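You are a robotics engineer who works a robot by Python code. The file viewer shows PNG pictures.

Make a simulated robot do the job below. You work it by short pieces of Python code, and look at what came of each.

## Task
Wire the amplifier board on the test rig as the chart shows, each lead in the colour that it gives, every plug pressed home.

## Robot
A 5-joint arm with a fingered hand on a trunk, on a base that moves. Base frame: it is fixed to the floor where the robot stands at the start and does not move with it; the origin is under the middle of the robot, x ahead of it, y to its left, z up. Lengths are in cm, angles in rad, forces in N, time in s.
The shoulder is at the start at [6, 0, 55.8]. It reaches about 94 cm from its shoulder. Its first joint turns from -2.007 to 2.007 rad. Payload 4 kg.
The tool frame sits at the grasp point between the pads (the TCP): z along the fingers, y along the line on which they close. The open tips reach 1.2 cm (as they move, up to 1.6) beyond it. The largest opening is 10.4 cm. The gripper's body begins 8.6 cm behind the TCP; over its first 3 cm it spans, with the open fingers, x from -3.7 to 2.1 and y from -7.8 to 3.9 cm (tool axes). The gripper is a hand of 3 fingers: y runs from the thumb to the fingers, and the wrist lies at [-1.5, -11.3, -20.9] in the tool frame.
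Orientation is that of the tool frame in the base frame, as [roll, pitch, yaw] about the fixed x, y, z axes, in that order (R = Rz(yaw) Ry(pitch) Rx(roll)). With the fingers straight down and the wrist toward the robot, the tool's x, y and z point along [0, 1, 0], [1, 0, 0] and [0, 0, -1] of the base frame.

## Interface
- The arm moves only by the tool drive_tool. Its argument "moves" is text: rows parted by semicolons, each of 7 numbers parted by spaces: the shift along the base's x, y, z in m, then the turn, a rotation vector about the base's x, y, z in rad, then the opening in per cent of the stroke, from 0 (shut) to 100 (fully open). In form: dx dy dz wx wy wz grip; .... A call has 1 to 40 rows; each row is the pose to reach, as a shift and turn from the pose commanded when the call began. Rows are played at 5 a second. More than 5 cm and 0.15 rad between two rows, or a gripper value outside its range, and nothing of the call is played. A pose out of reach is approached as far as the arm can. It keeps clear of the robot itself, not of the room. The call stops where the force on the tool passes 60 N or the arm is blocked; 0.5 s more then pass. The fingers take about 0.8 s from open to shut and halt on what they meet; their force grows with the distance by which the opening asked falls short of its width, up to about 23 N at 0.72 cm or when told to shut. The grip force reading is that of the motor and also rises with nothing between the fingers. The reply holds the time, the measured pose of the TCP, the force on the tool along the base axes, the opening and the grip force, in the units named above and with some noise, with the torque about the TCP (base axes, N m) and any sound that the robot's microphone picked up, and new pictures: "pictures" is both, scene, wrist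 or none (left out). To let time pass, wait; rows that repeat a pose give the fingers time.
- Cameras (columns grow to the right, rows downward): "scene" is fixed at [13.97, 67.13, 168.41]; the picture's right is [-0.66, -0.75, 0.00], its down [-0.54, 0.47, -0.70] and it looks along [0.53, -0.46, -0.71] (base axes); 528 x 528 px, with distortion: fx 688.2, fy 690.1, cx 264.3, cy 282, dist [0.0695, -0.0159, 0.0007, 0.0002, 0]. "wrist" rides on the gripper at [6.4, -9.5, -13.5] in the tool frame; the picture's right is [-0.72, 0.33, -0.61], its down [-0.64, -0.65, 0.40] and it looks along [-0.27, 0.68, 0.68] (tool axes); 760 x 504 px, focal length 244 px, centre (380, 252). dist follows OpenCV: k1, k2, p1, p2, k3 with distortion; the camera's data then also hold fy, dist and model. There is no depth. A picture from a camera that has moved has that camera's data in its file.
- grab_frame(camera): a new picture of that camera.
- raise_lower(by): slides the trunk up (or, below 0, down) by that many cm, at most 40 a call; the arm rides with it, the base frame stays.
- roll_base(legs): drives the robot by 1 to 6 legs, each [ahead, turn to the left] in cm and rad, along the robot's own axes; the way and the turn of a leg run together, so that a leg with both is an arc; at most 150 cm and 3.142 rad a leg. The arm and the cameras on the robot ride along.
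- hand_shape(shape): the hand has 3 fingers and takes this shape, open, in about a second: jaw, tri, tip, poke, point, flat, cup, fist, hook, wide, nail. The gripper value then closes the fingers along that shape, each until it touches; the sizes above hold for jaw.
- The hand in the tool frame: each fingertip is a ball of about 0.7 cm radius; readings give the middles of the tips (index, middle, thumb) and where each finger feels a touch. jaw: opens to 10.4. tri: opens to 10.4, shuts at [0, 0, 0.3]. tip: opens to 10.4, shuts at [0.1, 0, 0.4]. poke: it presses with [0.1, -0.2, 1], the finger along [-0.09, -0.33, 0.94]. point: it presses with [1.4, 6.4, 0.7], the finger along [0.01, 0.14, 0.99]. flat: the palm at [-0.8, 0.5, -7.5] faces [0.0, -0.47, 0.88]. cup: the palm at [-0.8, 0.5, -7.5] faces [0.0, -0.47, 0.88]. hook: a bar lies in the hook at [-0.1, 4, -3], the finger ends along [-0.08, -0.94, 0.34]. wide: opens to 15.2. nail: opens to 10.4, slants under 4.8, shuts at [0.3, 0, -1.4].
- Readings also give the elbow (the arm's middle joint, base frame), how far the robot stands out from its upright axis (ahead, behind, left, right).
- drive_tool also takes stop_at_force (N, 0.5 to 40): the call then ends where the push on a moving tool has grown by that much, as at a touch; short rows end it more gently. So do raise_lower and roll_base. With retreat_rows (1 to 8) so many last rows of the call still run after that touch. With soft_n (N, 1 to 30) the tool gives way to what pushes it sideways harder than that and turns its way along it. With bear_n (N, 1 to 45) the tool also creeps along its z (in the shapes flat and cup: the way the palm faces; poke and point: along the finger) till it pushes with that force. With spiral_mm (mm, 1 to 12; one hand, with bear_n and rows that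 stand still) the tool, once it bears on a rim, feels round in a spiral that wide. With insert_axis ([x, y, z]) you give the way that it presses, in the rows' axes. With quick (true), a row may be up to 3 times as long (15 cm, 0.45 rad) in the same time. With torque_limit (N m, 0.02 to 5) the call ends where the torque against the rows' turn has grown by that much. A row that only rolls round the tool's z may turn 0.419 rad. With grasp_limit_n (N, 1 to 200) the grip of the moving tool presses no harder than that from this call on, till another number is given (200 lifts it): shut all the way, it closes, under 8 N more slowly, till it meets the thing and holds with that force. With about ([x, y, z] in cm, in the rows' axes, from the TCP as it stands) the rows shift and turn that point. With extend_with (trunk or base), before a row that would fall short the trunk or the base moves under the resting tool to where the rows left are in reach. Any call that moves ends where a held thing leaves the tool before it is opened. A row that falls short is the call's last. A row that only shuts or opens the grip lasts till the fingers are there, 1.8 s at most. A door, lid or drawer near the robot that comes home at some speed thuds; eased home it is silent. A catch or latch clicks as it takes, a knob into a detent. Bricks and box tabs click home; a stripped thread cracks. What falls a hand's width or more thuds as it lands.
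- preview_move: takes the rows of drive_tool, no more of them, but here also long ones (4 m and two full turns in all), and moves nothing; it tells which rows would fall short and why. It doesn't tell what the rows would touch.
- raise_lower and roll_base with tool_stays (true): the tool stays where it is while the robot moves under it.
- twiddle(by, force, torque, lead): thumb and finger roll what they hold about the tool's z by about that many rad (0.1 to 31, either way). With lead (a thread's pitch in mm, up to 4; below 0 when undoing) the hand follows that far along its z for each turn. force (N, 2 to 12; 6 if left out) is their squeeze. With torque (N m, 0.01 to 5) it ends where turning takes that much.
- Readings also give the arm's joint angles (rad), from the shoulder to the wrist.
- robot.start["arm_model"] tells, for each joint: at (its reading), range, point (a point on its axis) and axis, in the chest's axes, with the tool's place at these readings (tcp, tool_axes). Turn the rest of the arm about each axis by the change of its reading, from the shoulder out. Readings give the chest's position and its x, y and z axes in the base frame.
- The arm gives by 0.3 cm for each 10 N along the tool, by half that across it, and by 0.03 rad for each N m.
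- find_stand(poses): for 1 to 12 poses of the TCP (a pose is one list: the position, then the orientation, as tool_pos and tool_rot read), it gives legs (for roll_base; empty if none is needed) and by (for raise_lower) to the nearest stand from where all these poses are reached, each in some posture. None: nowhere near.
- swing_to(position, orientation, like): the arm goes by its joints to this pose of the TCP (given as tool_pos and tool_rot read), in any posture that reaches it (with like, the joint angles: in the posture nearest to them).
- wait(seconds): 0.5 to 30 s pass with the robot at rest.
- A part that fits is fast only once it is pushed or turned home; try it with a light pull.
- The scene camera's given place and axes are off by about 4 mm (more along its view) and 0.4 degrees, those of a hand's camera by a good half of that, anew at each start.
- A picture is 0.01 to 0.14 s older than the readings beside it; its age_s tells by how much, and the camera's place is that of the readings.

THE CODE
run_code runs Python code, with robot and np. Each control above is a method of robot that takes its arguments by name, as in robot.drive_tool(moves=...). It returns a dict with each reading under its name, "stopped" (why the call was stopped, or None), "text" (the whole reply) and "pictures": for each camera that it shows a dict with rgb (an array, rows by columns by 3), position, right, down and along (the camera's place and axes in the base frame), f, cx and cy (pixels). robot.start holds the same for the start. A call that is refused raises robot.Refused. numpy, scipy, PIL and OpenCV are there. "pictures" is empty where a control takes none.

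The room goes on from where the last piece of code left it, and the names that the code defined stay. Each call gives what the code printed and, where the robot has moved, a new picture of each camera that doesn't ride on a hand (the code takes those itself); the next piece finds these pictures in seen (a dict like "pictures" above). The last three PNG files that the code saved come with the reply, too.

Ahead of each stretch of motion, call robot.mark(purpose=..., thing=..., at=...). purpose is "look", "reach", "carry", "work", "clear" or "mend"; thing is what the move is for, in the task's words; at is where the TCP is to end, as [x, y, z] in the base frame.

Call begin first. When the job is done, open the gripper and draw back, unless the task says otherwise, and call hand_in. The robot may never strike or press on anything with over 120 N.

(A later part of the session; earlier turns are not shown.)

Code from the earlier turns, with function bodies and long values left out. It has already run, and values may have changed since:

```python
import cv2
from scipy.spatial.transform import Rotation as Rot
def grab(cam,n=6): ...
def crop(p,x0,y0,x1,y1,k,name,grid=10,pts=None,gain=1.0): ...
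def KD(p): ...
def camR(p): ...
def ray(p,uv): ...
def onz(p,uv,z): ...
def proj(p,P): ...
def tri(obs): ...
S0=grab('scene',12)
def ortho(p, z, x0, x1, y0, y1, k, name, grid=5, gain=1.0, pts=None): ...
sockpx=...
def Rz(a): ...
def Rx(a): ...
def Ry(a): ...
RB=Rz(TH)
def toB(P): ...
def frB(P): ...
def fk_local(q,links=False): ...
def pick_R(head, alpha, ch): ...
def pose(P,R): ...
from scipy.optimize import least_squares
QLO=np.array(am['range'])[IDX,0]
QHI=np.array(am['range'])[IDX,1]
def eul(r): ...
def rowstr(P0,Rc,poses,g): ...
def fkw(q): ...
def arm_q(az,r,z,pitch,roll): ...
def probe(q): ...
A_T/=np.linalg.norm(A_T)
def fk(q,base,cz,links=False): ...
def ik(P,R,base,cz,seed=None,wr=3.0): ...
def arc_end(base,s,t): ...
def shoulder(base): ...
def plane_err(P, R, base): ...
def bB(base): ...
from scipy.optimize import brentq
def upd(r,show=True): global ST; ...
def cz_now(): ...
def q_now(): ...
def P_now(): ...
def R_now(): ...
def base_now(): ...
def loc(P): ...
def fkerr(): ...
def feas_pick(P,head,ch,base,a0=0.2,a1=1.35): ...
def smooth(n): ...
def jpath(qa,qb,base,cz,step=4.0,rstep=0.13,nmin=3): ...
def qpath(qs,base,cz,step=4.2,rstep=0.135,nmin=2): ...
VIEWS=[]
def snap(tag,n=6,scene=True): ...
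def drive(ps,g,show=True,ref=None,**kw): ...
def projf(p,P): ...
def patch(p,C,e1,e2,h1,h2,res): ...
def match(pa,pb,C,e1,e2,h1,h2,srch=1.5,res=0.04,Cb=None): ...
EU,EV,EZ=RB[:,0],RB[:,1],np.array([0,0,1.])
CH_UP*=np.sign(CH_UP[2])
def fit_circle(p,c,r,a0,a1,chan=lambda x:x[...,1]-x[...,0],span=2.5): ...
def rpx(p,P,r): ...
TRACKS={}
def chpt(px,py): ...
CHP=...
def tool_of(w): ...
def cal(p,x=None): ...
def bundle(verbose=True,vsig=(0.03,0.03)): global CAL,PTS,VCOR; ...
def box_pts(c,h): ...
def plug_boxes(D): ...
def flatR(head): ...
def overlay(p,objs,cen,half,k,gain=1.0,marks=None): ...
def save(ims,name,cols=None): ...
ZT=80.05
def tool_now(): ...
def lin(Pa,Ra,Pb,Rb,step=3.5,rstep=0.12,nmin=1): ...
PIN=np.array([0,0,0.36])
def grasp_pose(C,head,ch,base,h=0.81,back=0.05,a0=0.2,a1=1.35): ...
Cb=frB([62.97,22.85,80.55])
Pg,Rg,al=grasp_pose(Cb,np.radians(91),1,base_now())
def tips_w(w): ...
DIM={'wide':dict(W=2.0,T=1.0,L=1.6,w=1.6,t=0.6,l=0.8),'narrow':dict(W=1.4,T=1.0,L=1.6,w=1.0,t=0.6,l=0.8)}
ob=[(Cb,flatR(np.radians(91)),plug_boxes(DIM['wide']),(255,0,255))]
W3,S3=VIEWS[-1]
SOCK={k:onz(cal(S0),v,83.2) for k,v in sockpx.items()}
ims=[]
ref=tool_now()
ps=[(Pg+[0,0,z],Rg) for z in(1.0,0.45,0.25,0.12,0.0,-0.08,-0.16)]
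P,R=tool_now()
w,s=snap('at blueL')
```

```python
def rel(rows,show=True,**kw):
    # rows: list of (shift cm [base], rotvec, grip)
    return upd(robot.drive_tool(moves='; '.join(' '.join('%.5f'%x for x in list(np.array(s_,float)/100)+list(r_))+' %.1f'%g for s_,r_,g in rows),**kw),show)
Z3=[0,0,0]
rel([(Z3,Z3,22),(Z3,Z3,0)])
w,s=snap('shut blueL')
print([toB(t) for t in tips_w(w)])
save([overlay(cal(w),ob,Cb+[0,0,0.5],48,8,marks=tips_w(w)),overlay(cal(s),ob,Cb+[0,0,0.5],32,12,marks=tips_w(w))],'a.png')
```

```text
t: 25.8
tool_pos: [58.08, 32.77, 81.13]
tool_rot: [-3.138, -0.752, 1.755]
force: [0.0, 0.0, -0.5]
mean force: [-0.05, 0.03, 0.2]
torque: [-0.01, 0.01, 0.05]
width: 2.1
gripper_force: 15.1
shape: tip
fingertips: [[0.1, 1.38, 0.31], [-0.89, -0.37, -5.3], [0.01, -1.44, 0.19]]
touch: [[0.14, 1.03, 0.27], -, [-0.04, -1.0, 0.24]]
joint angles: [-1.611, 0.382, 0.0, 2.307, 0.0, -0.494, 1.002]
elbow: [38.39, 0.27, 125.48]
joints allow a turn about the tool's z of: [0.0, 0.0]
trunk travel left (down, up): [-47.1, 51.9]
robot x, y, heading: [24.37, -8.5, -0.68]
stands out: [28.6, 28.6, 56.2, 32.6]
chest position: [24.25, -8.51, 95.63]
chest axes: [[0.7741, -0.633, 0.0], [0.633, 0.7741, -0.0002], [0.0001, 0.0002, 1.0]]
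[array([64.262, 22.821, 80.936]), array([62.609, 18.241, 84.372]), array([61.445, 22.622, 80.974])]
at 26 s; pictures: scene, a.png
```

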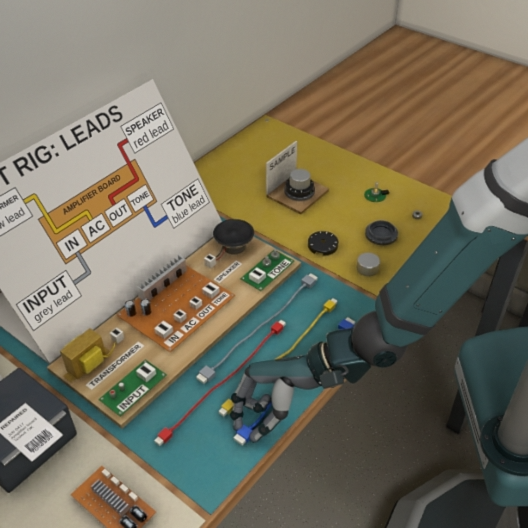

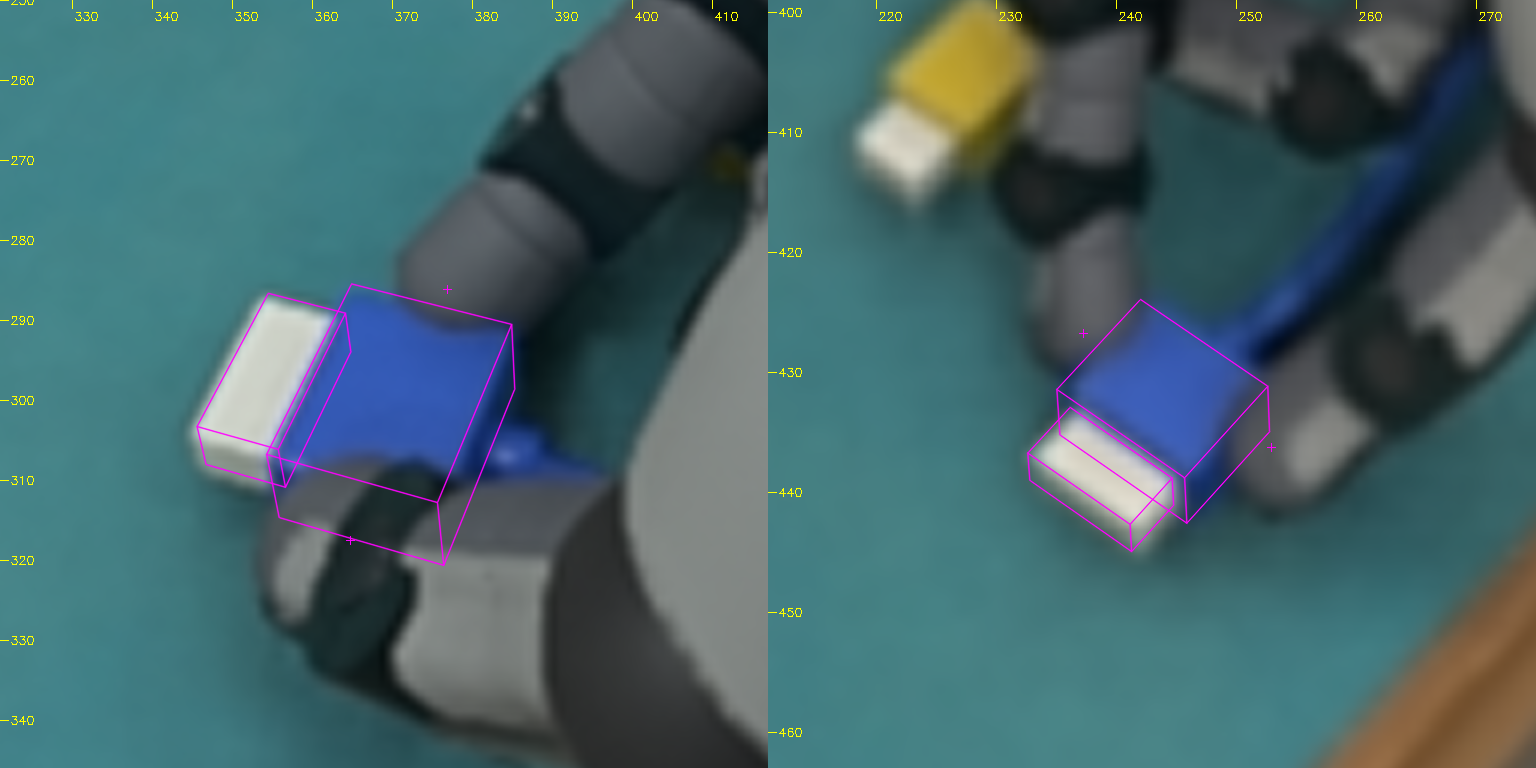

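```python
W_shut=VIEWS[-1][0]
robot.mark(purpose='carry',thing='blue lead, left plug to the TONE board socket',at=[float(x) for x in SOCK['TONE2']+[0,0,1.0]])
Pp,Rp=tool_now()
rel([([0,0,z],Z3,0) for z in(0.5,1.4,2.8,4.2,5.0)])
w,s=snap('lift blueL')
P,R=tool_now(); print(P-Pp)
Rh=Rp.T@flatR(np.radians(91)); Ph=Rp.T@(Cb-Pp)
ob=[(P+R@Ph,R@Rh,plug_boxes(DIM['wide']),(255,0,255))]
save([overlay(cal(w),ob,ob[0][0],48,8,marks=tips_w(w)),overlay(cal(s),ob,ob[0][0],32,12,marks=tips_w(w))],'a.png')
crop(s,180,260,420,480,6,'b.png',grid=20)
crop(w,0,0,760,504,2,'c.png',grid=50)
```

```text
t: 27.3
tool_pos: [58.23, 32.85, 86.28]
tool_rot: [-3.135, -0.754, 1.755]
force: [0.6, -0.3, -0.3]
torque: [0.03, 0.0, 0.03]
width: 1.88
gripper_force: 22.4
shape: tip
fingertips: [[0.2, 1.47, 0.31], [-0.9, -0.37, -5.96], [0.01, -1.44, 0.19]]
touch: [[0.21, 1.02, 0.25], -, [0.12, -0.98, 0.18]]
joint angles: [-1.611, 0.246, 0.0, 2.293, 0.0, -0.344, 1.002]
elbow: [35.91, -2.9, 127.9]
joints allow a turn about the tool's z of: [0.0, 0.0]
trunk travel left (down, up): [-47.1, 51.9]
robot x, y, heading: [24.37, -8.5, -0.68]
stands out: [28.6, 28.6, 56.3, 32.6]
chest position: [24.26, -8.51, 95.63]
chest axes: [[0.7741, -0.633, 0.0], [0.633, 0.7741, -0.0003], [0.0002, 0.0002, 1.0]]
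[0.08  0.237 5.036]
at 27 s; pictures: scene, a.png, b.png, c.png
```

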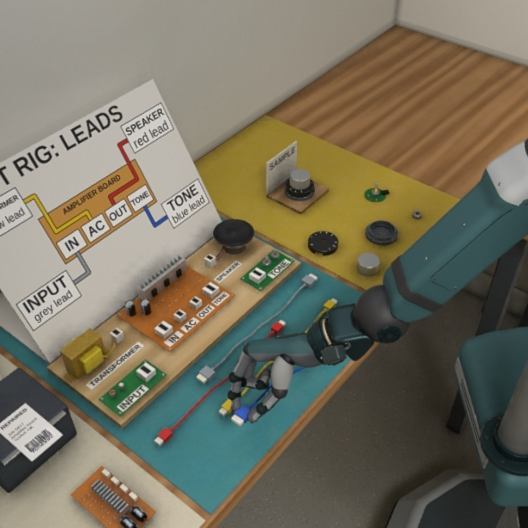

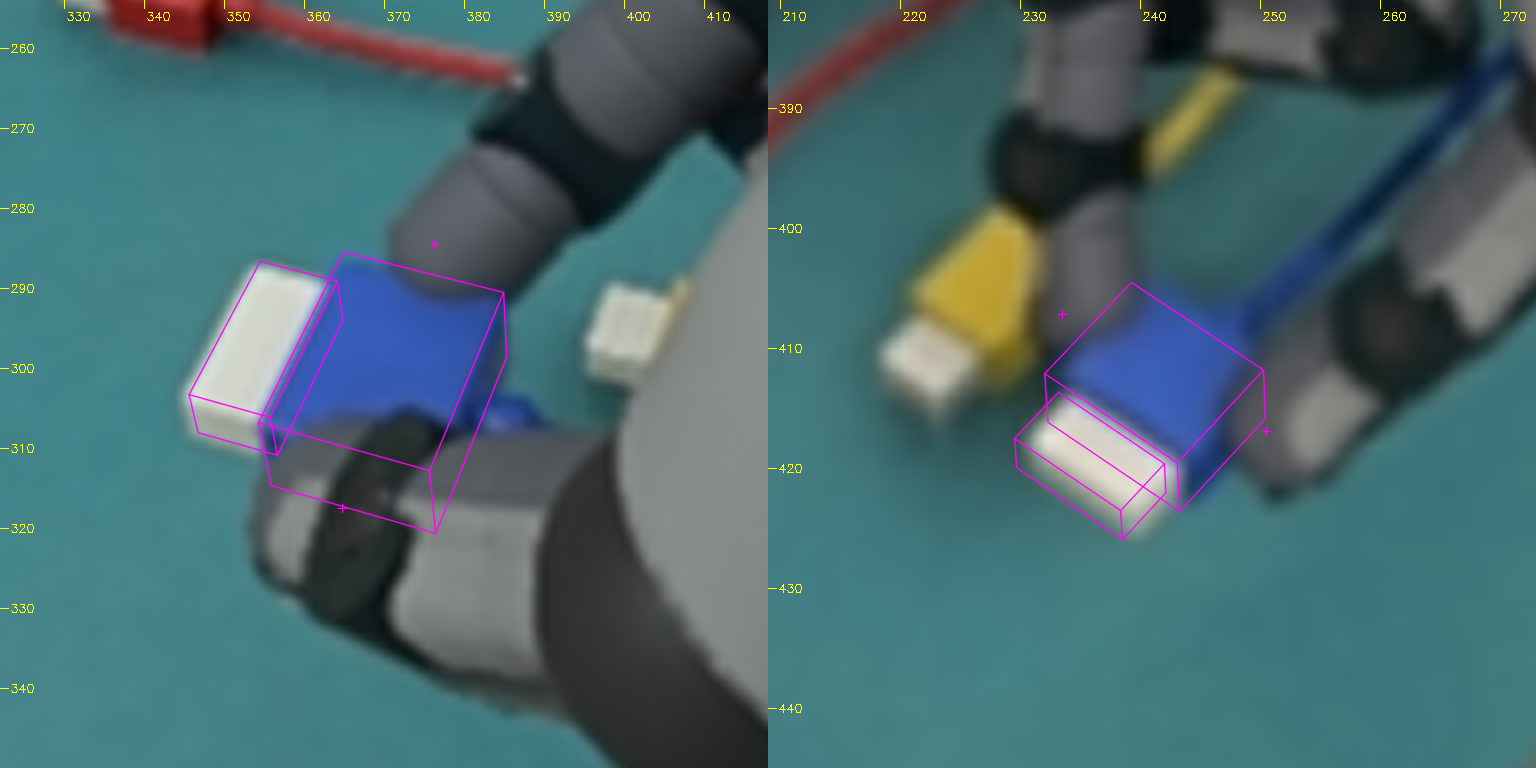

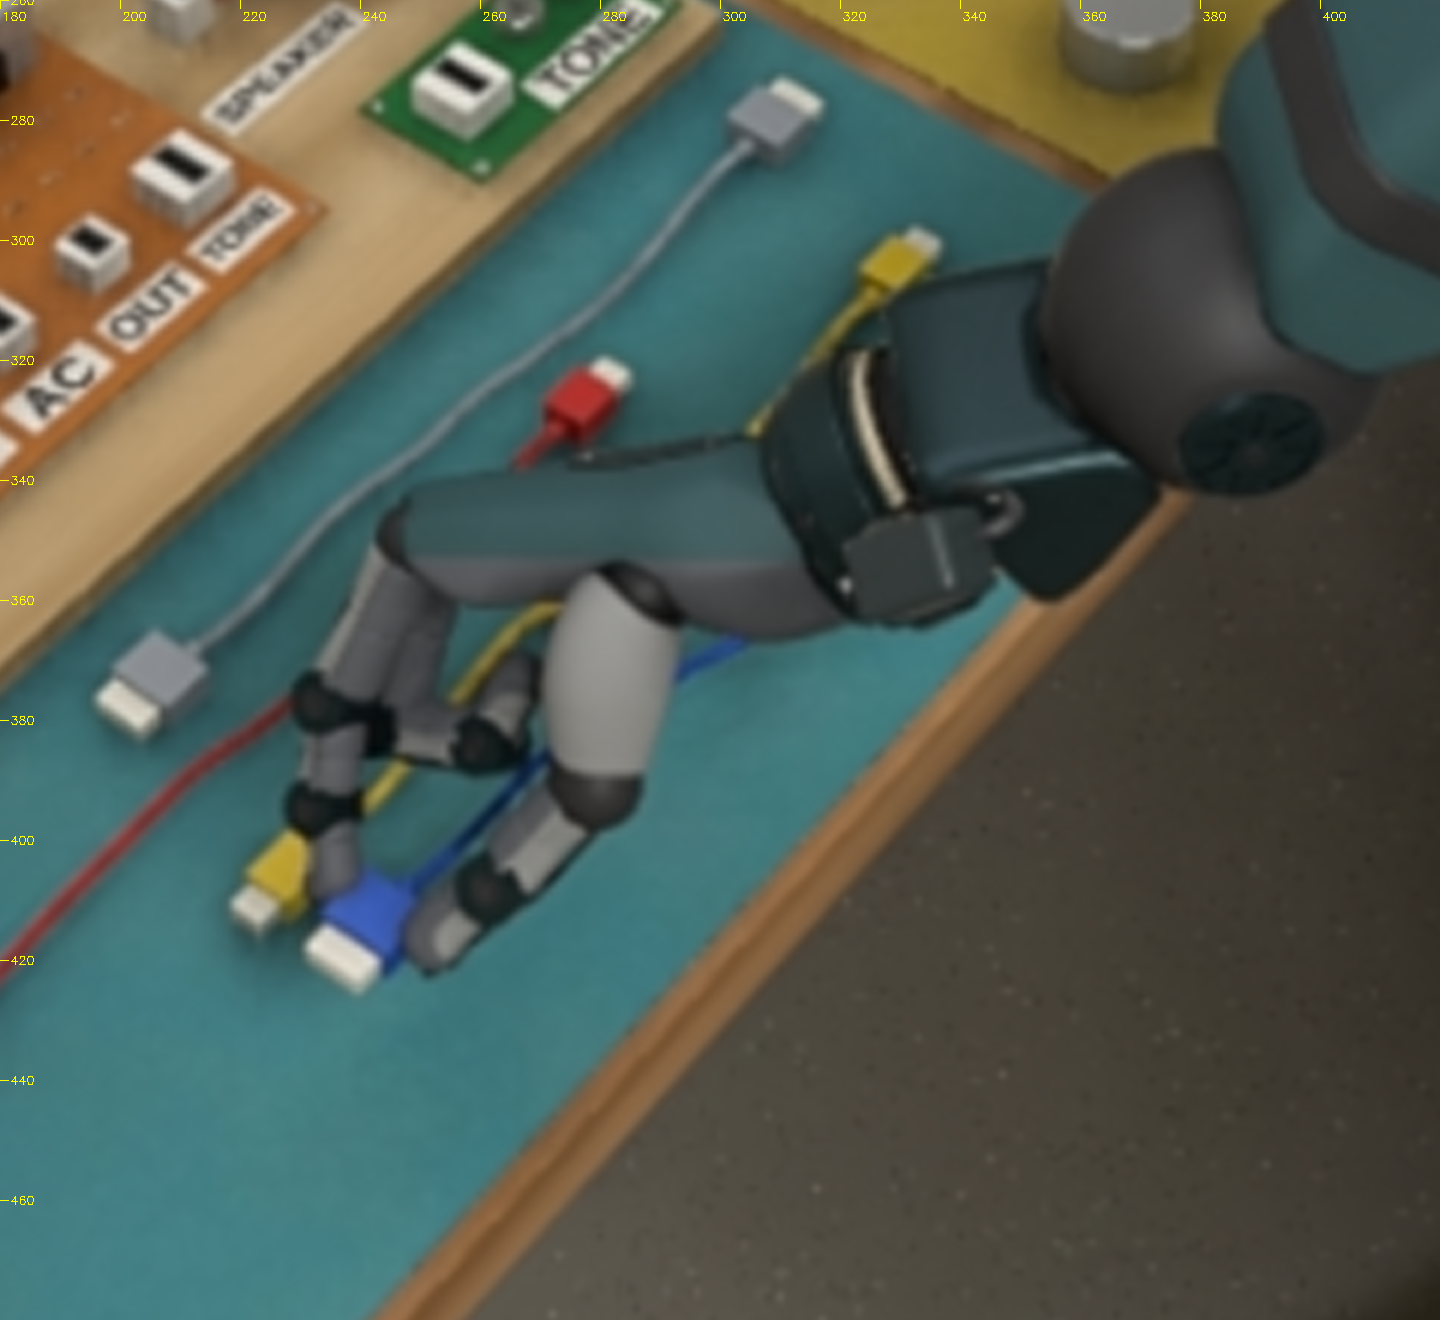

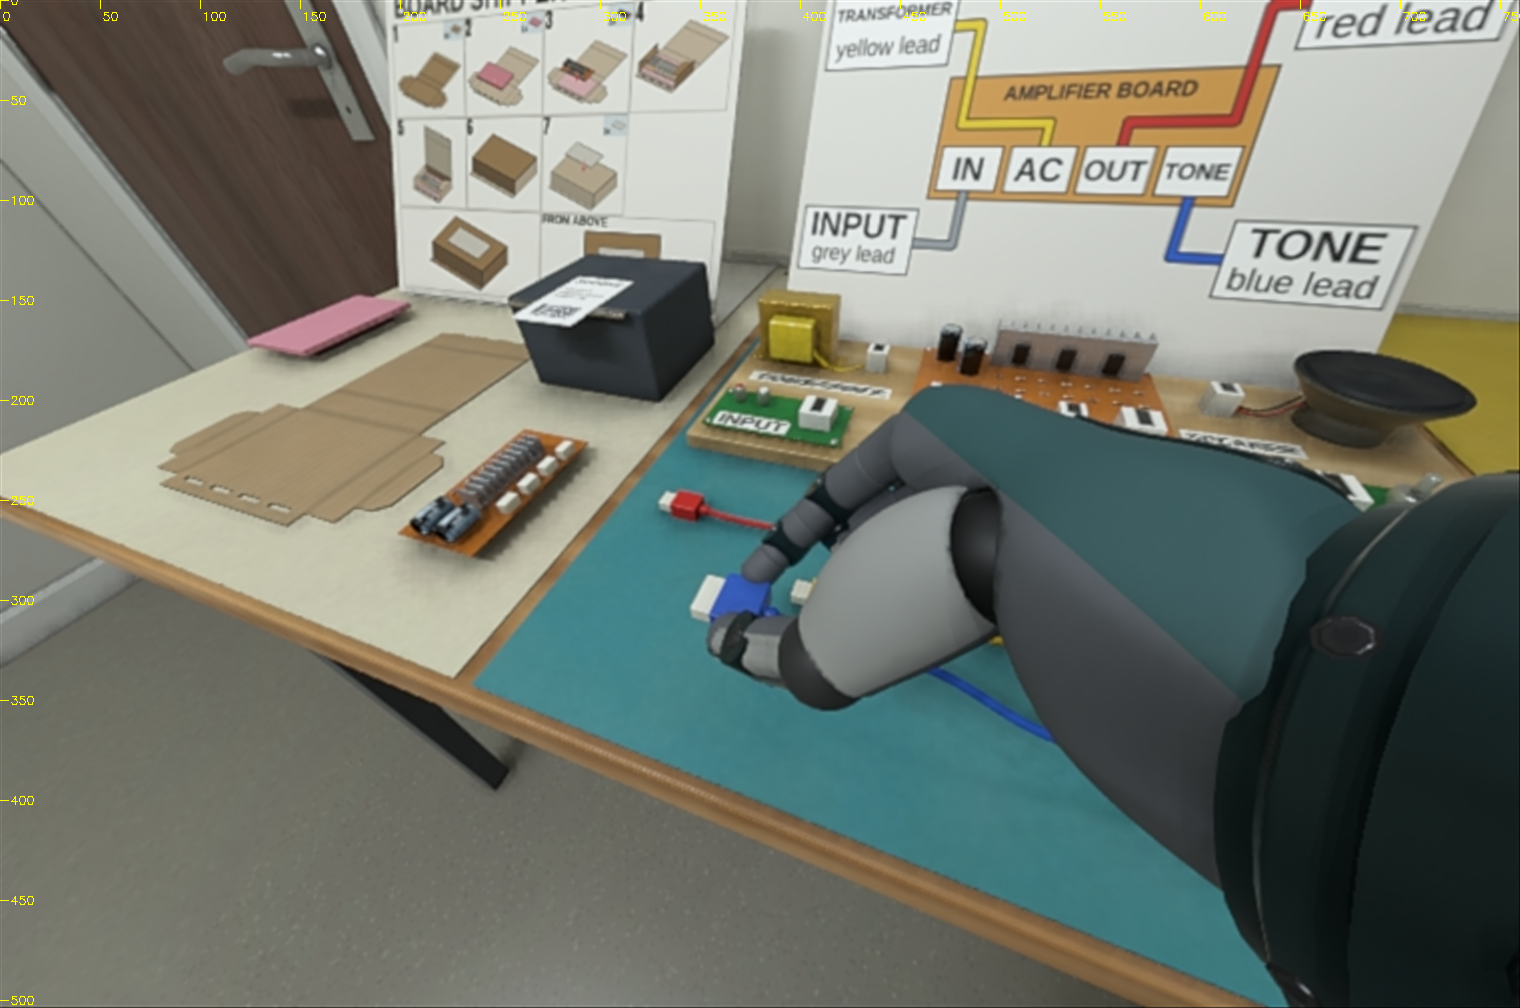

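```python
FACES=[([0,1,3,2],0,-1),([4,5,7,6],0,1),([0,1,5,4],1,-1),([2,3,7,6],1,1),([0,2,6,4],2,-1),([1,3,7,5],2,1)]
SS=8
def render(p,roi,P,R,boxes,sig):
    x0,y0,x1,y1=roi; lab=np.zeros(((y1-y0)*SS,(x1-x0)*SS),np.uint8)
    cl0=R.T@(np.array(p['position'])-P)
    order=sorted(range(len(boxes)),key=lambda i:boxes[i][0][2]*np.sign(cl0[2]) if len(boxes[i])<3 else boxes[i][2])
    for bi in order:
        c_,h=boxes[bi][:2]; uv=(projf(p,P+box_pts(c_,h)@R.T)-[x0,y0]+0.5)*SS-0.5; cl=cl0-np.array(c_)
        for fi,(idx,ax,sg) in enumerate(FACES):
            if sg*cl[ax]>h[ax]: cv2.fillConvexPoly(lab,np.round(uv[idx]*16).astype(np.int32),1+bi*6+fi,cv2.LINE_8,4)
    cov=[]
    for l in range(1,1+6*len(boxes)):
        m=(lab==l)
        cov.append(cv2.GaussianBlur(cv2.resize(m.astype(np.float32),(x1-x0,y1-y0),interpolation=cv2.INTER_AREA),(0,0),sig) if m.any() else np.zeros((y1-y0,x1-x0),np.float32))
    return np.stack(cov,-1)
def capmask(p,roi,caps):
    x0,y0,x1,y1=roi; m=np.zeros((y1-y0,x1-x0),np.uint8)
    for A,B,r in caps:
        for t in np.linspace(0,1,25):
            Q=A+(B-A)*t; dpt=(Q-p['position'])@p['along']
            if dpt<2: continue
            uv=projf(p,Q)[0]-[x0,y0]
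            cv2.circle(m,(int(round(uv[0])),int(round(uv[1]))),int(round(r*p['f']/dpt+1)),1,-1)
    return m>0
def finger_caps(w):
    P,R=tool_of(w); t=tips_w(w)
    return [(t[0],t[0]+R@np.array([0.3,1.3,-3.5]),0.8),(t[2],t[2]+R@np.array([0,-2.6,-4.3]),1.0),(t[2]+R@np.array([0,-0.7,-1.2]),t[2]+R@np.array([0,-2.6,-4.3]),1.25)]
def fit_obj(views,P,R,boxes,prior,caps=(),extra_caps=None,show=None,k=None):
    # views: list of (cal view, weight); prior: 6 sigmas in the object's frame (cm, deg)
    prior=np.array(prior,float); data=[]
    V=np.vstack([P+box_pts(b[0],b[1])@R.T for b in boxes])
    for p,wt in views:
        uv=projf(p,V); mg=7
        roi=(max(0,int(uv[:,0].min())-mg),max(0,int(uv[:,1].min())-mg),min(p['rgb'].shape[1],int(uv[:,0].max())+mg+1),min(p['rgb'].shape[0],int(uv[:,1].max())+mg+1))
        im=p['rgb'][roi[1]:roi[3],roi[0]:roi[2]].astype(np.float32)
        data.append(dict(p=p,wt=wt,roi=roi,im=im,sig=0.75 if 'dist' in p else 0.8,occ=capmask(p,roi,list(caps)+(extra_caps(P,R) if extra_caps else []))))
    def posef(x): return P+R@x[:3],R@Rot.from_rotvec(np.radians(x[3:])).as_matrix()
    x=np.zeros(6)
    for outer in range(3):
        Px,Rx_=posef(x)
        for d in data:
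            cov=render(d['p'],d['roi'],Px,Rx_,boxes,d['sig']); sil=(cov.sum(-1)>0.5).astype(np.uint8)
            dil=cv2.dilate(sil,np.ones((5,5),np.uint8))>0; ring=(~dil)&(~d['occ'])
            num=cv2.GaussianBlur(d['im']*ring[...,None],(0,0),2.0); den=cv2.GaussianBlur(ring.astype(np.float32),(0,0),2.0)[...,None]
            num2=cv2.GaussianBlur(d['im']*ring[...,None],(0,0),8.0); den2=cv2.GaussianBlur(ring.astype(np.float32),(0,0),8.0)[...,None]
            d['bg']=(num+0.003*num2)/(den+0.003*den2+1e-9); d['m']=dil&~d['occ']
        def res(x,keep=False):
            Px,Rx_=posef(x); out=[x/prior]
            for d in data:
                cov=render(d['p'],d['roi'],Px,Rx_,boxes,d['sig']); m=d['m']
                A=cov[m]; y=d['im'][m]-(1-A.sum(1))[:,None]*d['bg'][m]
                col=np.linalg.solve(A.T@A+0.05*np.eye(A.shape[1]),A.T@y+0.05*d['im'][m].mean(0))
                e=(A@col-y)/25.; e=np.sign(e)*np.sqrt(2*(np.sqrt(1+e*e)-1))
                out.append(e.ravel()*d['wt'])
                if keep: d['syn']=cov@col+(1-cov.sum(-1))[...,None]*d['bg']; d['rms']=np.sqrt(np.mean(((A@col-y))**2))
            return np.concatenate(out)
        st=np.array([.03,.03,.03,1.5,1.5,1.5])
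        for it in range(6):
            r0=res(x); J=np.stack([(res(x+np.eye(6)[i]*st[i])-res(x-np.eye(6)[i]*st[i]))/(2*st[i]) for i in range(6)],1)
            dx=-np.linalg.solve(J.T@J,J.T@r0); best=(r0@r0,0)
            for a in(0.5,1,2):
                r1=res(x+a*dx); best=min(best,(r1@r1,a))
            x=x+best[1]*dx
            if best[1]==0 or np.all(np.abs(dx)<st*0.05): break
    res(x,True); Px,Rx_=posef(x); sd=np.sqrt(np.diag(np.linalg.inv(J.T@J)))
    ims=[]
    for d in data:
        roi=d['roi']; half=max(roi[2]-roi[0],roi[3]-roi[1])//2+4
        ims.append(overlay(d['p'],[(Px,Rx_,[b[:2] for b in boxes],(255,0,255))],np.vstack([Px+box_pts(b[0],b[1])@Rx_.T for b in boxes]).mean(0),half,(k or 380)/(2*half)))
    if show: save(ims,show)
    return Px,Rx_,x,sd,[round(float(d['rms']),1) for d in data],ims
def cordcap(P,R): return [(P+R@np.array([0,0,-1.15]),P+R@np.array([0,0,-3.0]),0.35)]
# resting plug in the view before the pinch: check sizes
Wa,Sa=VIEWS[2]; allims=[]
for D in (dict(W=2.0,T=1.0,L=1.6,w=1.6,t=0.6,l=0.8),dict(W=2.0,T=1.0,L=1.6,w=1.7,t=0.6,l=0.8),dict(W=2.0,T=0.9,L=1.6,w=1.7,t=0.6,l=0.8),dict(W=2.0,T=1.0,L=1.5,w=1.7,t=0.6,l=0.8),dict(W=2.0,T=1.0,L=1.6,w=1.7,t=0.5,l=0.8),dict(W=2.1,T=1.0,L=1.6,w=1.7,t=0.6,l=0.8),dict(W=2.0,T=1.0,L=1.6,w=1.7,t=0.6,l=0.9)):
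    o=fit_obj([(cal(Wa),1),(cal(Sa),1)],Cb,flatR(np.radians(91)),plug_boxes(D),[.3,.3,.3,.3,5,.3],caps=finger_caps(Wa),extra_caps=cordcap)
    print(D,o[2],o[4]); allims+=o[5]
save(allims[:8],'a.png',4)
```

```text
{'W': 2.0, 'T': 1.0, 'L': 1.6, 'w': 1.6, 't': 0.6, 'l': 0.8} [-0.009 -0.015  0.036 -1.172 -0.248 -0.313] [7.9, 8.5]
{'W': 2.0, 'T': 1.0, 'L': 1.6, 'w': 1.7, 't': 0.6, 'l': 0.8} [-0.    -0.01   0.034 -1.14   0.287  0.214] [8.8, 8.3]
{'W': 2.0, 'T': 0.9, 'L': 1.6, 'w': 1.7, 't': 0.6, 'l': 0.8} [-0.005  0.021  0.035 -0.737  0.779  0.333] [8.5, 8.8]
{'W': 2.0, 'T': 1.0, 'L': 1.5, 'w': 1.7, 't': 0.6, 'l': 0.8} [ 0.     0.007  0.085 -0.898  0.429  0.072] [9.8, 9.2]
{'W': 2.0, 'T': 1.0, 'L': 1.6, 'w': 1.7, 't': 0.5, 'l': 0.8} [ 0.007  0.019  0.032 -1.581  0.018  0.003] [8.8, 8.1]
{'W': 2.1, 'T': 1.0, 'L': 1.6, 'w': 1.7, 't': 0.6, 'l': 0.8} [-0.004 -0.015  0.033 -1.323  0.35   0.72 ] [8.8, 9.4]
{'W': 2.0, 'T': 1.0, 'L': 1.6, 'w': 1.7, 't': 0.6, 'l': 0.9} [-0.021 -0.04  -0.001  0.333 -0.569  0.022] [8.4, 7.4]
at 27 s; pictures: a.png
```

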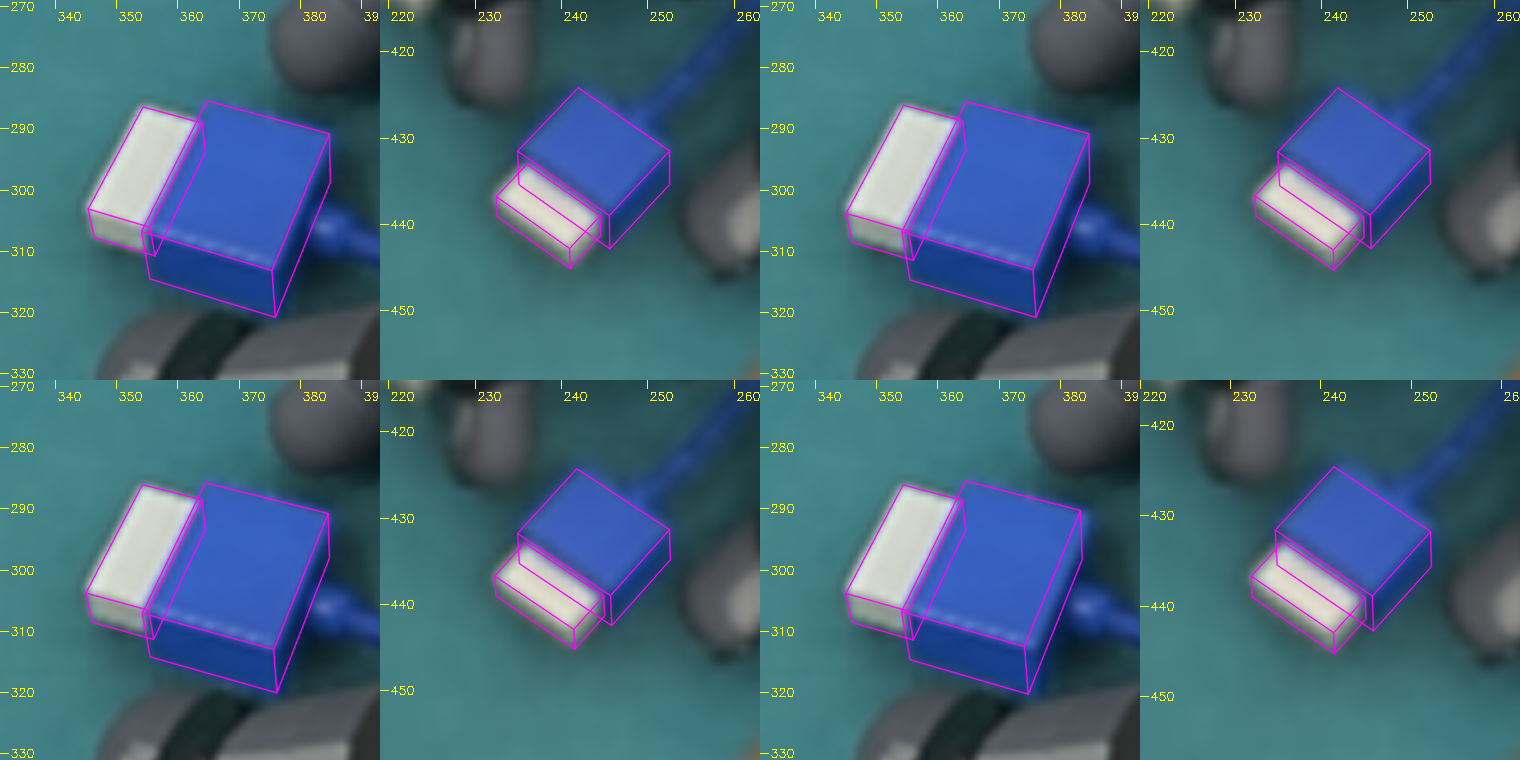

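```python
DIM={'wide':dict(W=2.0,T=1.0,L=1.6,w=1.6,t=0.6,l=0.85),'narrow':dict(W=1.4,T=1.0,L=1.6,w=1.0,t=0.6,l=0.85)}
KIND={'INPUT':'wide','IN':'wide','TONE':'wide','TONE2':'wide','AC':'narrow','OUT':'narrow','TRANS':'narrow','SPK':'narrow'}
SD={'wide':(2.3,2.1,1.8,0.8),'narrow':(1.7,1.35,1.2,0.8)}
def sock_boxes(k):
    a,b,c,d=SD[KIND[k]]; h=1.7 if k in('TRANS','SPK') else 1.25
    return [((0,0,-h/2),(a/2,b/2,h/2),0),((0,0,0),(c/2,d/2,0.004),1)]
def add_chart(w,hide=None):
    wc=cal(w); n=0
    for k,(px,py,h1,h2) in CHP.items():
        nm='c_'+k
        if nm not in TRACKS: continue
        C=PTS[nm]; cs=np.array([C+a*h1*EV+b*h2*CH_UP for a in(-1,1) for b in(-1,1)])
        if ((cs-wc['position'])@wc['along']).min()<3: continue
        uv=projf(wc,cs)
        if uv.min()<3 or uv[:,0].max()>756 or uv[:,1].max()>500: continue
        a,b_,sc=match(cal(S0),wc,C,-EV,-CH_UP,h1,h2,srch=0.8)
        if sc>0.9:
            TRACKS[nm].append((w,b_+(projf(wc,C)[0]*0),0.2)); n+=1
    return n
def add_sock(p,names,sig=0.25,caps=()):
    ims=[]
    for k in names:
        o=fit_obj([(cal(p),1)],SOCK[k],RB,sock_boxes(k),[.2,.2,.2,.01,.01,.01],k=250,caps=caps)
        uv=projf(cal(p),o[0])[0]; TRACKS.setdefault('s_'+k,[]); TRACKS['s_'+k]=[t for t in TRACKS['s_'+k] if t[0] is not p]+[(p,uv,sig)]; ims+=o[5]
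    return ims
ims=add_sock(S0,SOCK)+add_sock(VIEWS[1][0],SOCK)+add_sock(VIEWS[2][0],SOCK)
ims+=add_sock(VIEWS[4][0],['INPUT','TRANS','SPK'])
save(ims,'a.png',6)
for i in(1,2,4): print(add_chart(VIEWS[i][0]))
o=fit_obj([(cal(Wa),1)],Cb,flatR(np.radians(91)),plug_boxes(DIM['wide']),[.1,.1,.1,.01,2,.01],caps=finger_caps(Wa),extra_caps=cordcap)
o2=fit_obj([(cal(S0),1)],Cb,flatR(np.radians(91)),plug_boxes(DIM['wide']),[.1,.1,.1,.01,2,.01],extra_caps=cordcap)
o3=fit_obj([(cal(W3),1)],Cb,flatR(np.radians(91)),plug_boxes(DIM['wide']),[.1,.1,.1,.01,2,.01],caps=finger_caps(W3),extra_caps=cordcap)
TRACKS['s_blueL']=[(Wa,projf(cal(Wa),o[0])[0],0.3),(S0,projf(cal(S0),o2[0])[0],0.2),(W3,projf(cal(W3),o3[0])[0],0.5)]
bundle(verbose='s_'); print(VCOR)
```

```text
8
8
9
cal [ 0.091  0.157  0.329 -0.223  0.435 -0.154 -0.114 -0.021  0.015  0.086  0.056  0.186] 
sd [0.19  0.238 0.348 0.134 0.109 0.092 0.043 0.045 0.076 0.099 0.102 0.046] cost 35.330863672675534 121
s_TRANS [90.391 22.597 83.047] [0.14  0.053 0.106] [[0.3, 0.2], [0.0, -0.0], [-0.1, -0.1], [-0.1, 0.0], [-0.0, 0.0]]
s_SPK [90.434  0.079 83.057] [0.16  0.097 0.115] [[-0.1, -0.1], [0.0, -0.0], [0.1, 0.1], [0.0, -0.0], [-0.1, -0.0]]
s_INPUT [81.186 24.884 83.001] [0.106 0.047 0.095] [[0.0, -0.3], [-0.1, -0.1], [-0.2, 0.2], [0.1, 0.0]]
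s_IN [85.166 17.059 83.002] [0.125 0.052 0.101] [[0.0, -0.0], [-0.1, -0.0], [0.0, 0.0]]
s_AC [85.126 13.247 83.049] [0.129 0.058 0.103] [[0.0, -0.1], [0.0, 0.0], [-0.0, -0.0]]
s_OUT [85.117  9.424 83.028] [0.134 0.067 0.105] [[0.1, -0.1], [-0.0, 0.0], [-0.1, 0.0]]
s_TONE [85.128  5.615 83.028] [0.14  0.078 0.108] [[0.0, -0.1], [-0.0, 0.1], [0.0, -0.1]]
s_TONE2 [81.212 -2.269 83.027] [0.144 0.107 0.111] [[0.2, -0.1], [0.1, 0.1], [-0.1, -0.1]]
s_blueL [63.029 22.855 80.436] [0.052 0.036 0.092] [[-0.0, -0.1], [-0.1, 0.1], [0.0, 0.0]]
{'pre blueL': array([-0.016, -0.042,  0.03 ,  0.006,  0.03 ,  0.041]), 'start': array([-0.006, -0.   ,  0.003, -0.004,  0.01 , -0.007]), 'up': array([ 0.007,  0.006, -0.001,  0.008, -0.006,  0.012]), 'lift blueL': array([ 0.089,  0.035, -0.041,  0.009, -0.089, -0.064]), 'low blueL': array([-0.054,  0.017, -0.023, -0.006,  0.008,  0.01 ]), 'at blueL': array([ 0.003, -0.02 ,  0.028, -0.012,  0.012, -0.003])}
at 27 s; pictures: a.png
```

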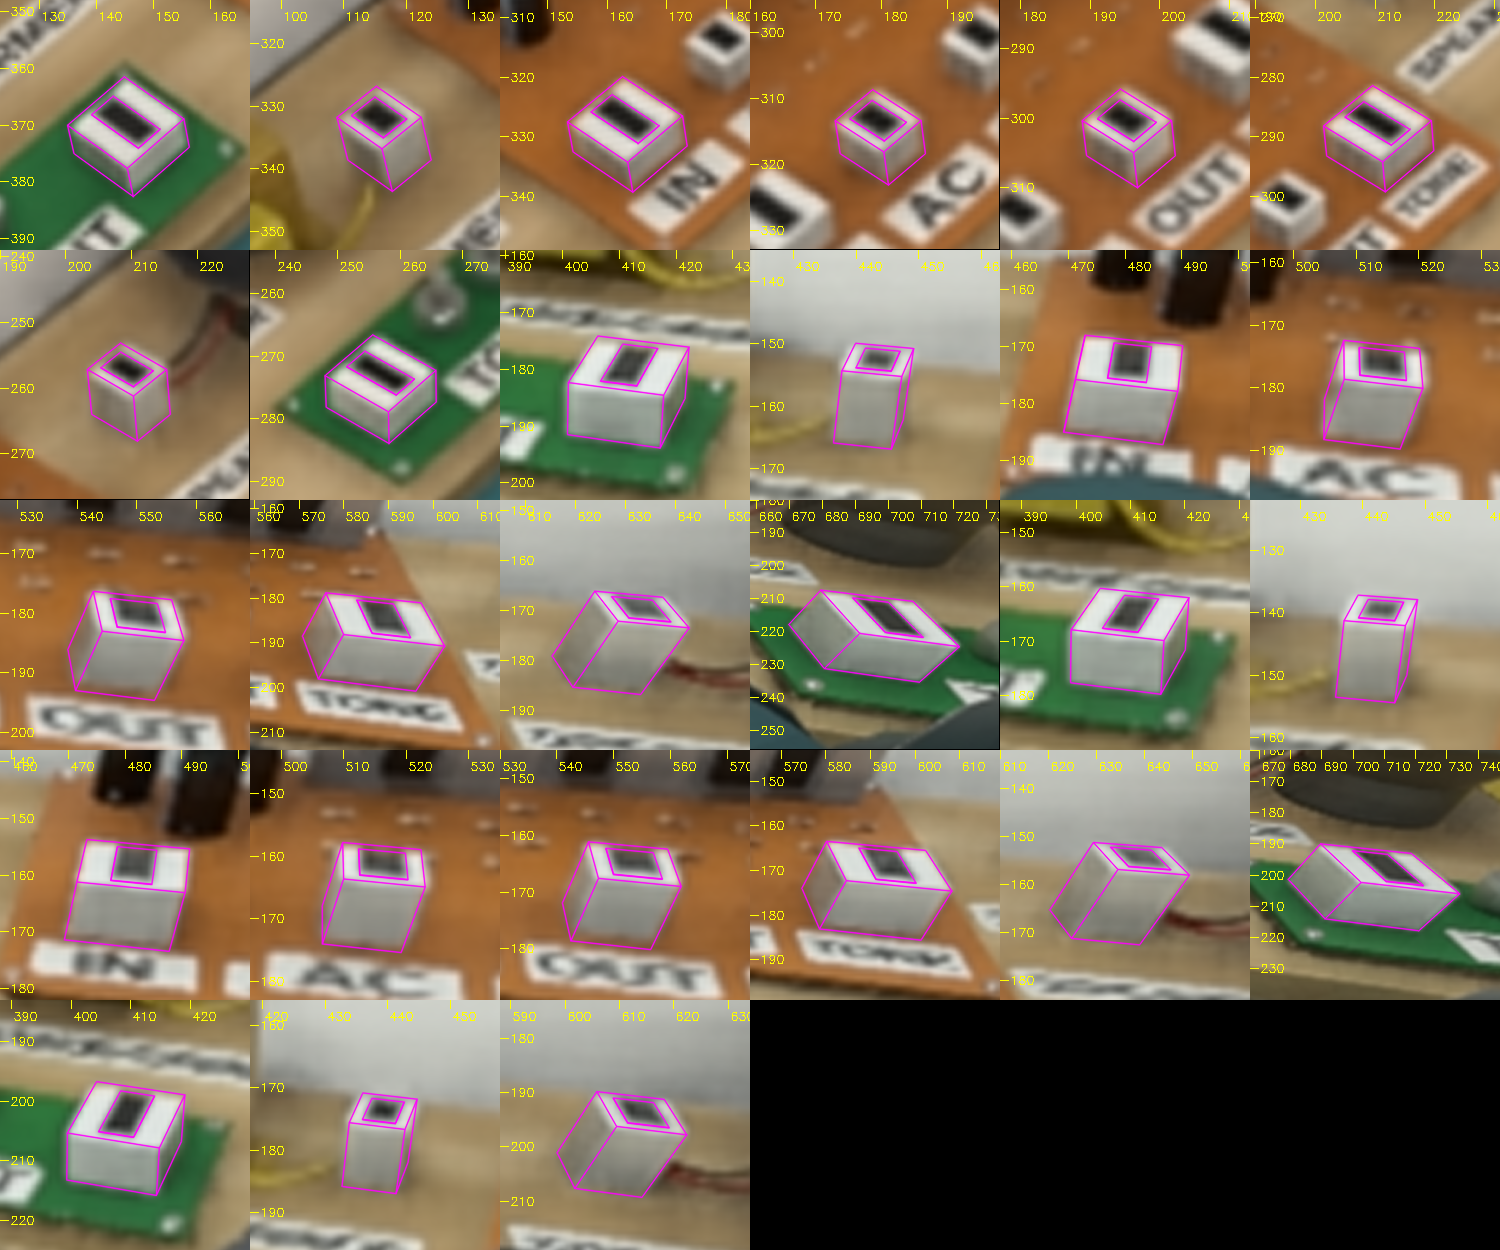

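```python
bundle(verbose='s_',vsig=(0.08,0.08)); print(VCOR)
for k in SOCK: SOCK[k]=PTS['s_'+k].copy()
def hand_fit(w,s,Ph,Rh,kind,prior=(.08,.1,.12,3,3,3),show='a.png',ws=0.5):
    P,R=tool_of(w); v=[(cal(w),1)]+([(cal(s),ws)] if s is not None else [])
    o=fit_obj(v,P+R@Ph,R@Rh,plug_boxes(DIM[kind]),prior,caps=finger_caps(w),extra_caps=cordcap,show=show,k=600)
    print('moved in hand',o[2],'sd',o[3],o[4]); return R.T@(o[0]-P),R.T@o[1]
w,s=VIEWS[-1]
Ph1,Rh1=hand_fit(w,s,Ph,Rh,'wide',ws=0.3)
print(Ph1,Rh1)
def plug_down(sg):   # sg=+1: the face that lay up looks left
    t=sg*EV; d=-EZ; return np.array([np.cross(t,d),t,d]).T
def ins_pose(k,Ph,Rh,sg,gap=0.0,kind=None):
    # gap: height of the tongue's tip over the socket top
    D=DIM[KIND[k]]; Rpl=plug_down(sg); C=SOCK[k]+[0,0,gap+D['L']/2+D['l']]
    R=Rpl@Rh.T; return C-R@Ph,R
Pi,Ri=ins_pose('TONE2',Ph1,Rh1,1)
a=toB(Ri@A_T); print(toB(Pi),np.degrees(np.arctan2(a[1],a[0])),np.degrees(np.arcsin(a[2])))
def base_path(base,legs,n=8):
    out=[np.array(base,float)]
    for s_,t_ in legs:
        b=out[-1]; out+=[arc_end(b,s_*f,t_*f) for f in np.arange(1,n+1)/n]
    return out
def ride(P,b0,b1): 
    return Rz(b1[2]-b0[2])@(np.array(P)-[b0[0],b0[1],0])+[b1[0],b1[1],0]
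b=base_now(); Pn,Rn=tool_now()
for tA in(0,-0.15,-0.25):
  for Rr in(54,58,62,66):
    b1=arc_end(b,0,tA)
    try: th=brentq(lambda t:plane_err(Pi,Ri,arc_end(b1,-Rr*t,-t)),0.6,2.0)
    except Exception as e: print('no');continue
    be=arc_end(b1,-Rr*th,-th); q,e,er=ik(Pi,Ri,be,cz_now())
    print(tA,Rr,round(th,2),bB(be),'centre',toB(ride([b1[0],b1[1]+0,0],b1,b1)+Rz(b1[2])@[0,Rr,0])[:2],q,round(e,3))
```

```text
cal [-0.017  0.189  0.384 -0.23   0.361 -0.177 -0.131 -0.026 -0.01   0.126  0.004  0.127] 
sd [0.232 0.26  0.42  0.149 0.138 0.116 0.064 0.068 0.086 0.127 0.133 0.081] cost 20.00257127903432 121
s_TRANS [90.346 22.568 83.045] [0.169 0.073 0.117] [[0.3, 0.2], [0.0, -0.0], [-0.0, -0.1], [-0.1, 0.0], [-0.0, 0.0]]
s_SPK [90.39   0.043 83.039] [0.194 0.125 0.127] [[-0.2, 0.0], [0.0, -0.0], [0.0, 0.0], [0.0, -0.0], [-0.0, 0.0]]
s_INPUT [81.145 24.869 83.006] [0.127 0.061 0.107] [[0.0, -0.2], [-0.1, -0.1], [-0.1, 0.2], [0.1, 0.0]]
s_IN [85.121 17.04  82.998] [0.15  0.069 0.112] [[0.0, -0.0], [-0.0, -0.0], [0.0, 0.0]]
s_AC [85.08  13.229 83.043] [0.154 0.076 0.114] [[0.0, -0.0], [0.0, -0.0], [-0.0, 0.0]]
s_OUT [85.071  9.406 83.019] [0.16  0.087 0.116] [[0.0, -0.1], [0.0, -0.0], [-0.0, 0.0]]
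s_TONE [85.081  5.594 83.016] [0.167 0.1   0.119] [[0.0, -0.0], [-0.0, 0.1], [0.0, -0.1]]
s_TONE2 [81.168 -2.296 83.01 ] [0.17  0.133 0.123] [[0.2, -0.1], [0.0, 0.0], [-0.1, -0.0]]
s_blueL [62.996 22.861 80.458] [0.062 0.043 0.112] [[-0.0, -0.0], [0.0, -0.1], [-0.0, 0.1]]
{'pre blueL': array([-0.004, -0.072,  0.03 ,  0.047,  0.045,  0.059]), 'start': array([-0.008, -0.013,  0.013, -0.031,  0.019,  0.002]), 'up': array([ 0.02 ,  0.023, -0.011,  0.035, -0.008,  0.041]), 'lift blueL': array([ 0.062,  0.029, -0.053,  0.022, -0.088, -0.09 ]), 'low blueL': array([-0.079,  0.035, -0.024, -0.024,  0.009,  0.006]), 'at blueL': array([-0.008, -0.01 ,  0.045, -0.036,  0.015, -0.012])}
moved in hand [ 0.132  0.044 -0.056  1.3   -0.166 -0.943] sd [0.024 0.04  0.016 0.667 0.538 0.936] [6.5, 7.5]
[-0.139 -0.042  0.562] [[-0.012  0.698  0.716]
 [-1.    -0.021  0.004]
 [ 0.017 -0.716  0.698]]
[81.221 -1.797 84.953] -44.81905161683517 -34.053416004761225
0 54 1.56 [  27.386   63.37  -138.429] centre [63.217 22.97 ] [-1.634  1.091  0.792  0.283 -1.043] 0.0
0 58 1.49 [  24.688   66.066 -134.249] centre [66.235 25.596] [-1.561  1.397  0.214  0.526 -1.046] 0.0
0 62 1.42 [  22.164   68.553 -130.58 ] centre [69.253 28.221] [-1.498  1.463  0.214  0.229 -1.064] 0.002
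0 66 1.37 [  19.787   70.865 -127.325] centre [72.27  30.847] [-1.42   1.574  0.214 -0.263 -0.51 ] 1.002
-0.15 54 1.43 [  33.119   57.659 -139.685] centre [68.057 16.484] [-1.656  0.798  1.343  0.024 -1.043] 0.0
-0.15 58 1.36 [  30.788   60.005 -135.51 ] centre [71.433 18.629] [-1.583  0.886  1.179  0.1   -1.043] 0.0
-0.15 62 1.3 [  28.627   62.142 -131.852] centre [74.809 20.775] [-1.519  0.981  1.     0.184 -1.043] 0.0
-0.15 66 1.24 [  26.613   64.105 -128.611] centre [78.185 22.92 ] [-1.463  1.093  0.788  0.285 -1.043] 0.0
-0.25 54 1.36 [  36.896   53.883 -141.217] centre [70.72  11.789] [-1.683  0.659  1.595 -0.089 -1.043] 0.0
-0.25 58 1.29 [  34.774   56.039 -137.048] centre [74.294 13.587] [-1.61   0.726  1.475 -0.035 -1.043] 0.0
-0.25 62 1.22 [  32.82    57.984 -133.401] centre [77.867 15.384] [-1.546  0.791  1.355  0.019 -1.043] 0.0
-0.25 66 1.17 [  31.01    59.758 -130.173] centre [81.441 17.182] [-1.49   0.857  1.233  0.075 -1.043] 0.0
at 27 s; pictures: a.png
```

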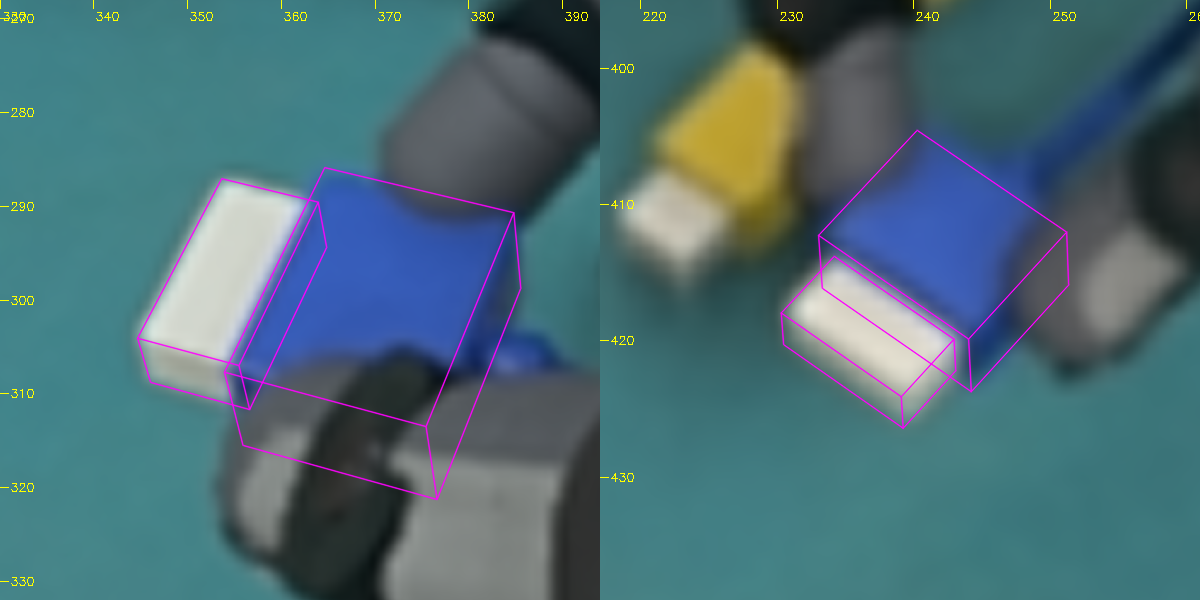

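```python
def q_from(P,pitch,roll,base,cz,seed=None):
    sh=shoulder(base); az=np.arctan2(P[1]-sh[1],P[0]-sh[0])-base[2]; az=(az+np.pi)%(2*np.pi)-np.pi
    x0=np.array([-az,0.6,1.6]) if seed is None else np.array(seed[:3])
    s=least_squares(lambda x:fk([x[0],x[1],x[2],pitch-x[1]-x[2],roll],base,cz)[0]-P,np.clip(x0,QLO[:3]+1e-3,QHI[:3]-1e-3),bounds=(QLO[:3],QHI[:3]))
    q=np.array([s.x[0],s.x[1],s.x[2],pitch-s.x[1]-s.x[2],roll])
    if s.cost>1e-3 or abs(q[3])>2.0: print('!! unreachable',toB(P),q,s.cost)
    return q
def pr(q): return q[1]+q[2]+q[3],q[4]
def wpath(wps,base,cz,step=3.5,rstep=0.13,nmin=2,getq=False):
    # wps: (P,pitch,roll); smooth spline in these coordinates, every pose reachable for 5 joints
    from scipy.interpolate import PchipInterpolator
    X=np.array([np.r_[P,a,b] for P,a,b in wps]); d=[0]
    for a,b in zip(X,X[1:]): d.append(d[-1]+max(np.linalg.norm(a[:3]-b[:3])/step,np.linalg.norm(a[3:]-b[3:])/rstep,0.6))
    f=PchipInterpolator(np.array(d)/d[-1],X)
    for n in range(max(nmin,int(d[-1])),80):
        qs=[];q=None
        for t in np.r_[0,smooth(n)]:
            x=f(t); q=q_from(x[:3],x[3],x[4],base,cz,q); qs.append(q)
        ps=[fk(q,base,cz) for q in qs]
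        if all(np.linalg.norm(a[0]-b[0])<step*1.15 and Rot.from_matrix(a[1]@b[1].T).magnitude()<min(0.145,rstep*1.1) for a,b in zip(ps,ps[1:])): return (ps[1:],qs[1:]) if getq else ps[1:]
def here():
    P,R=tool_now(); q,e,er=ik(P,R,base_now(),cz_now(),seed=q_now()); return (P,)+pr(q)
def go(wps,g,step=3.5,rstep=0.13,show=True,check=True,**kw):
    ref=tool_now(); ps=wpath([here()]+wps,base_now(),cz_now(),step,rstep)
    gg=np.interp(np.linspace(0,1,len(ps)),np.linspace(0,1,len(g)),g) if hasattr(g,'__len__') else g
    if check:
        t=robot.preview_move(moves=rowstr(*ref,ps,gg))['text']
        if 'every row is in reach' not in t: print('NOT RUN',t); return None
    r=drive(ps,gg,show=show,ref=ref,**kw); P,R=tool_now()
    print('rows',len(ps),'stopped',r['stopped'],'off target (bench)',toB(P-ps[-1][0]),np.degrees(toB(Rot.from_matrix(R@ps[-1][1].T).as_rotvec()))); return r
h=here(); print(toB(h[0]),h[1:])
b=base_now()
P1=np.array([b[0],b[1],0])+Rz(b[2])@[0,54.5,0]+[0,0,88.5]; print(toB(P1))
go([(P1,2.165,-0.4)],0)
w,s=snap('rolled blueL')
crop(s,180,260,420,480,6,'b.png',grid=20)
crop(w,0,0,760,504,2,'c.png',grid=50)
Ph2,Rh2=hand_fit(w,None,Ph1,Rh1,'wide')
```

```text
[63.007 22.731 86.137] (np.float64(2.1965713249439194), np.float64(0.9993488532088609))
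[63.595 23.298 88.5  ]
t: 30.6
tool_pos: [58.6, 33.38, 88.51]
tool_rot: [2.846, 0.331, 2.799]
force: [-0.1, 0.9, -0.8]
torque: [0.03, 0.02, -0.01]
width: 1.82
gripper_force: 23.0
shape: tip
fingertips: [[-0.04, 1.45, 0.35], [-0.9, -0.37, -5.96], [0.01, -1.44, 0.19]]
touch: [[0.03, 1.02, 0.37], -, [0.01, -1.03, 0.19]]
joint angles: [-1.681, 0.197, 0.0, 2.196, 0.0, -0.234, -0.401]
elbow: [34.53, -3.47, 127.97]
joints allow a turn about the tool's z of: [0.0, 0.0]
trunk travel left (down, up): [-47.1, 51.9]
robot x, y, heading: [24.37, -8.5, -0.68]
stands out: [28.6, 28.6, 56.9, 32.6]
chest position: [24.25, -8.51, 95.63]
chest axes: [[0.7741, -0.6331, 0.0001], [0.6331, 0.7741, -0.0003], [0.0001, 0.0003, 1.0]]
rows 14 stopped None off target (bench) [-0.224 -0.153  0.077] [ 0.092 -0.303  0.065]
moved in hand [ 0.049  0.081 -0.024 -1.81   0.144  1.114] sd [0.033 0.05  0.025 0.656 0.494 0.653] [12.3]
at 31 s; pictures: scene, b.png, c.png, a.png
```

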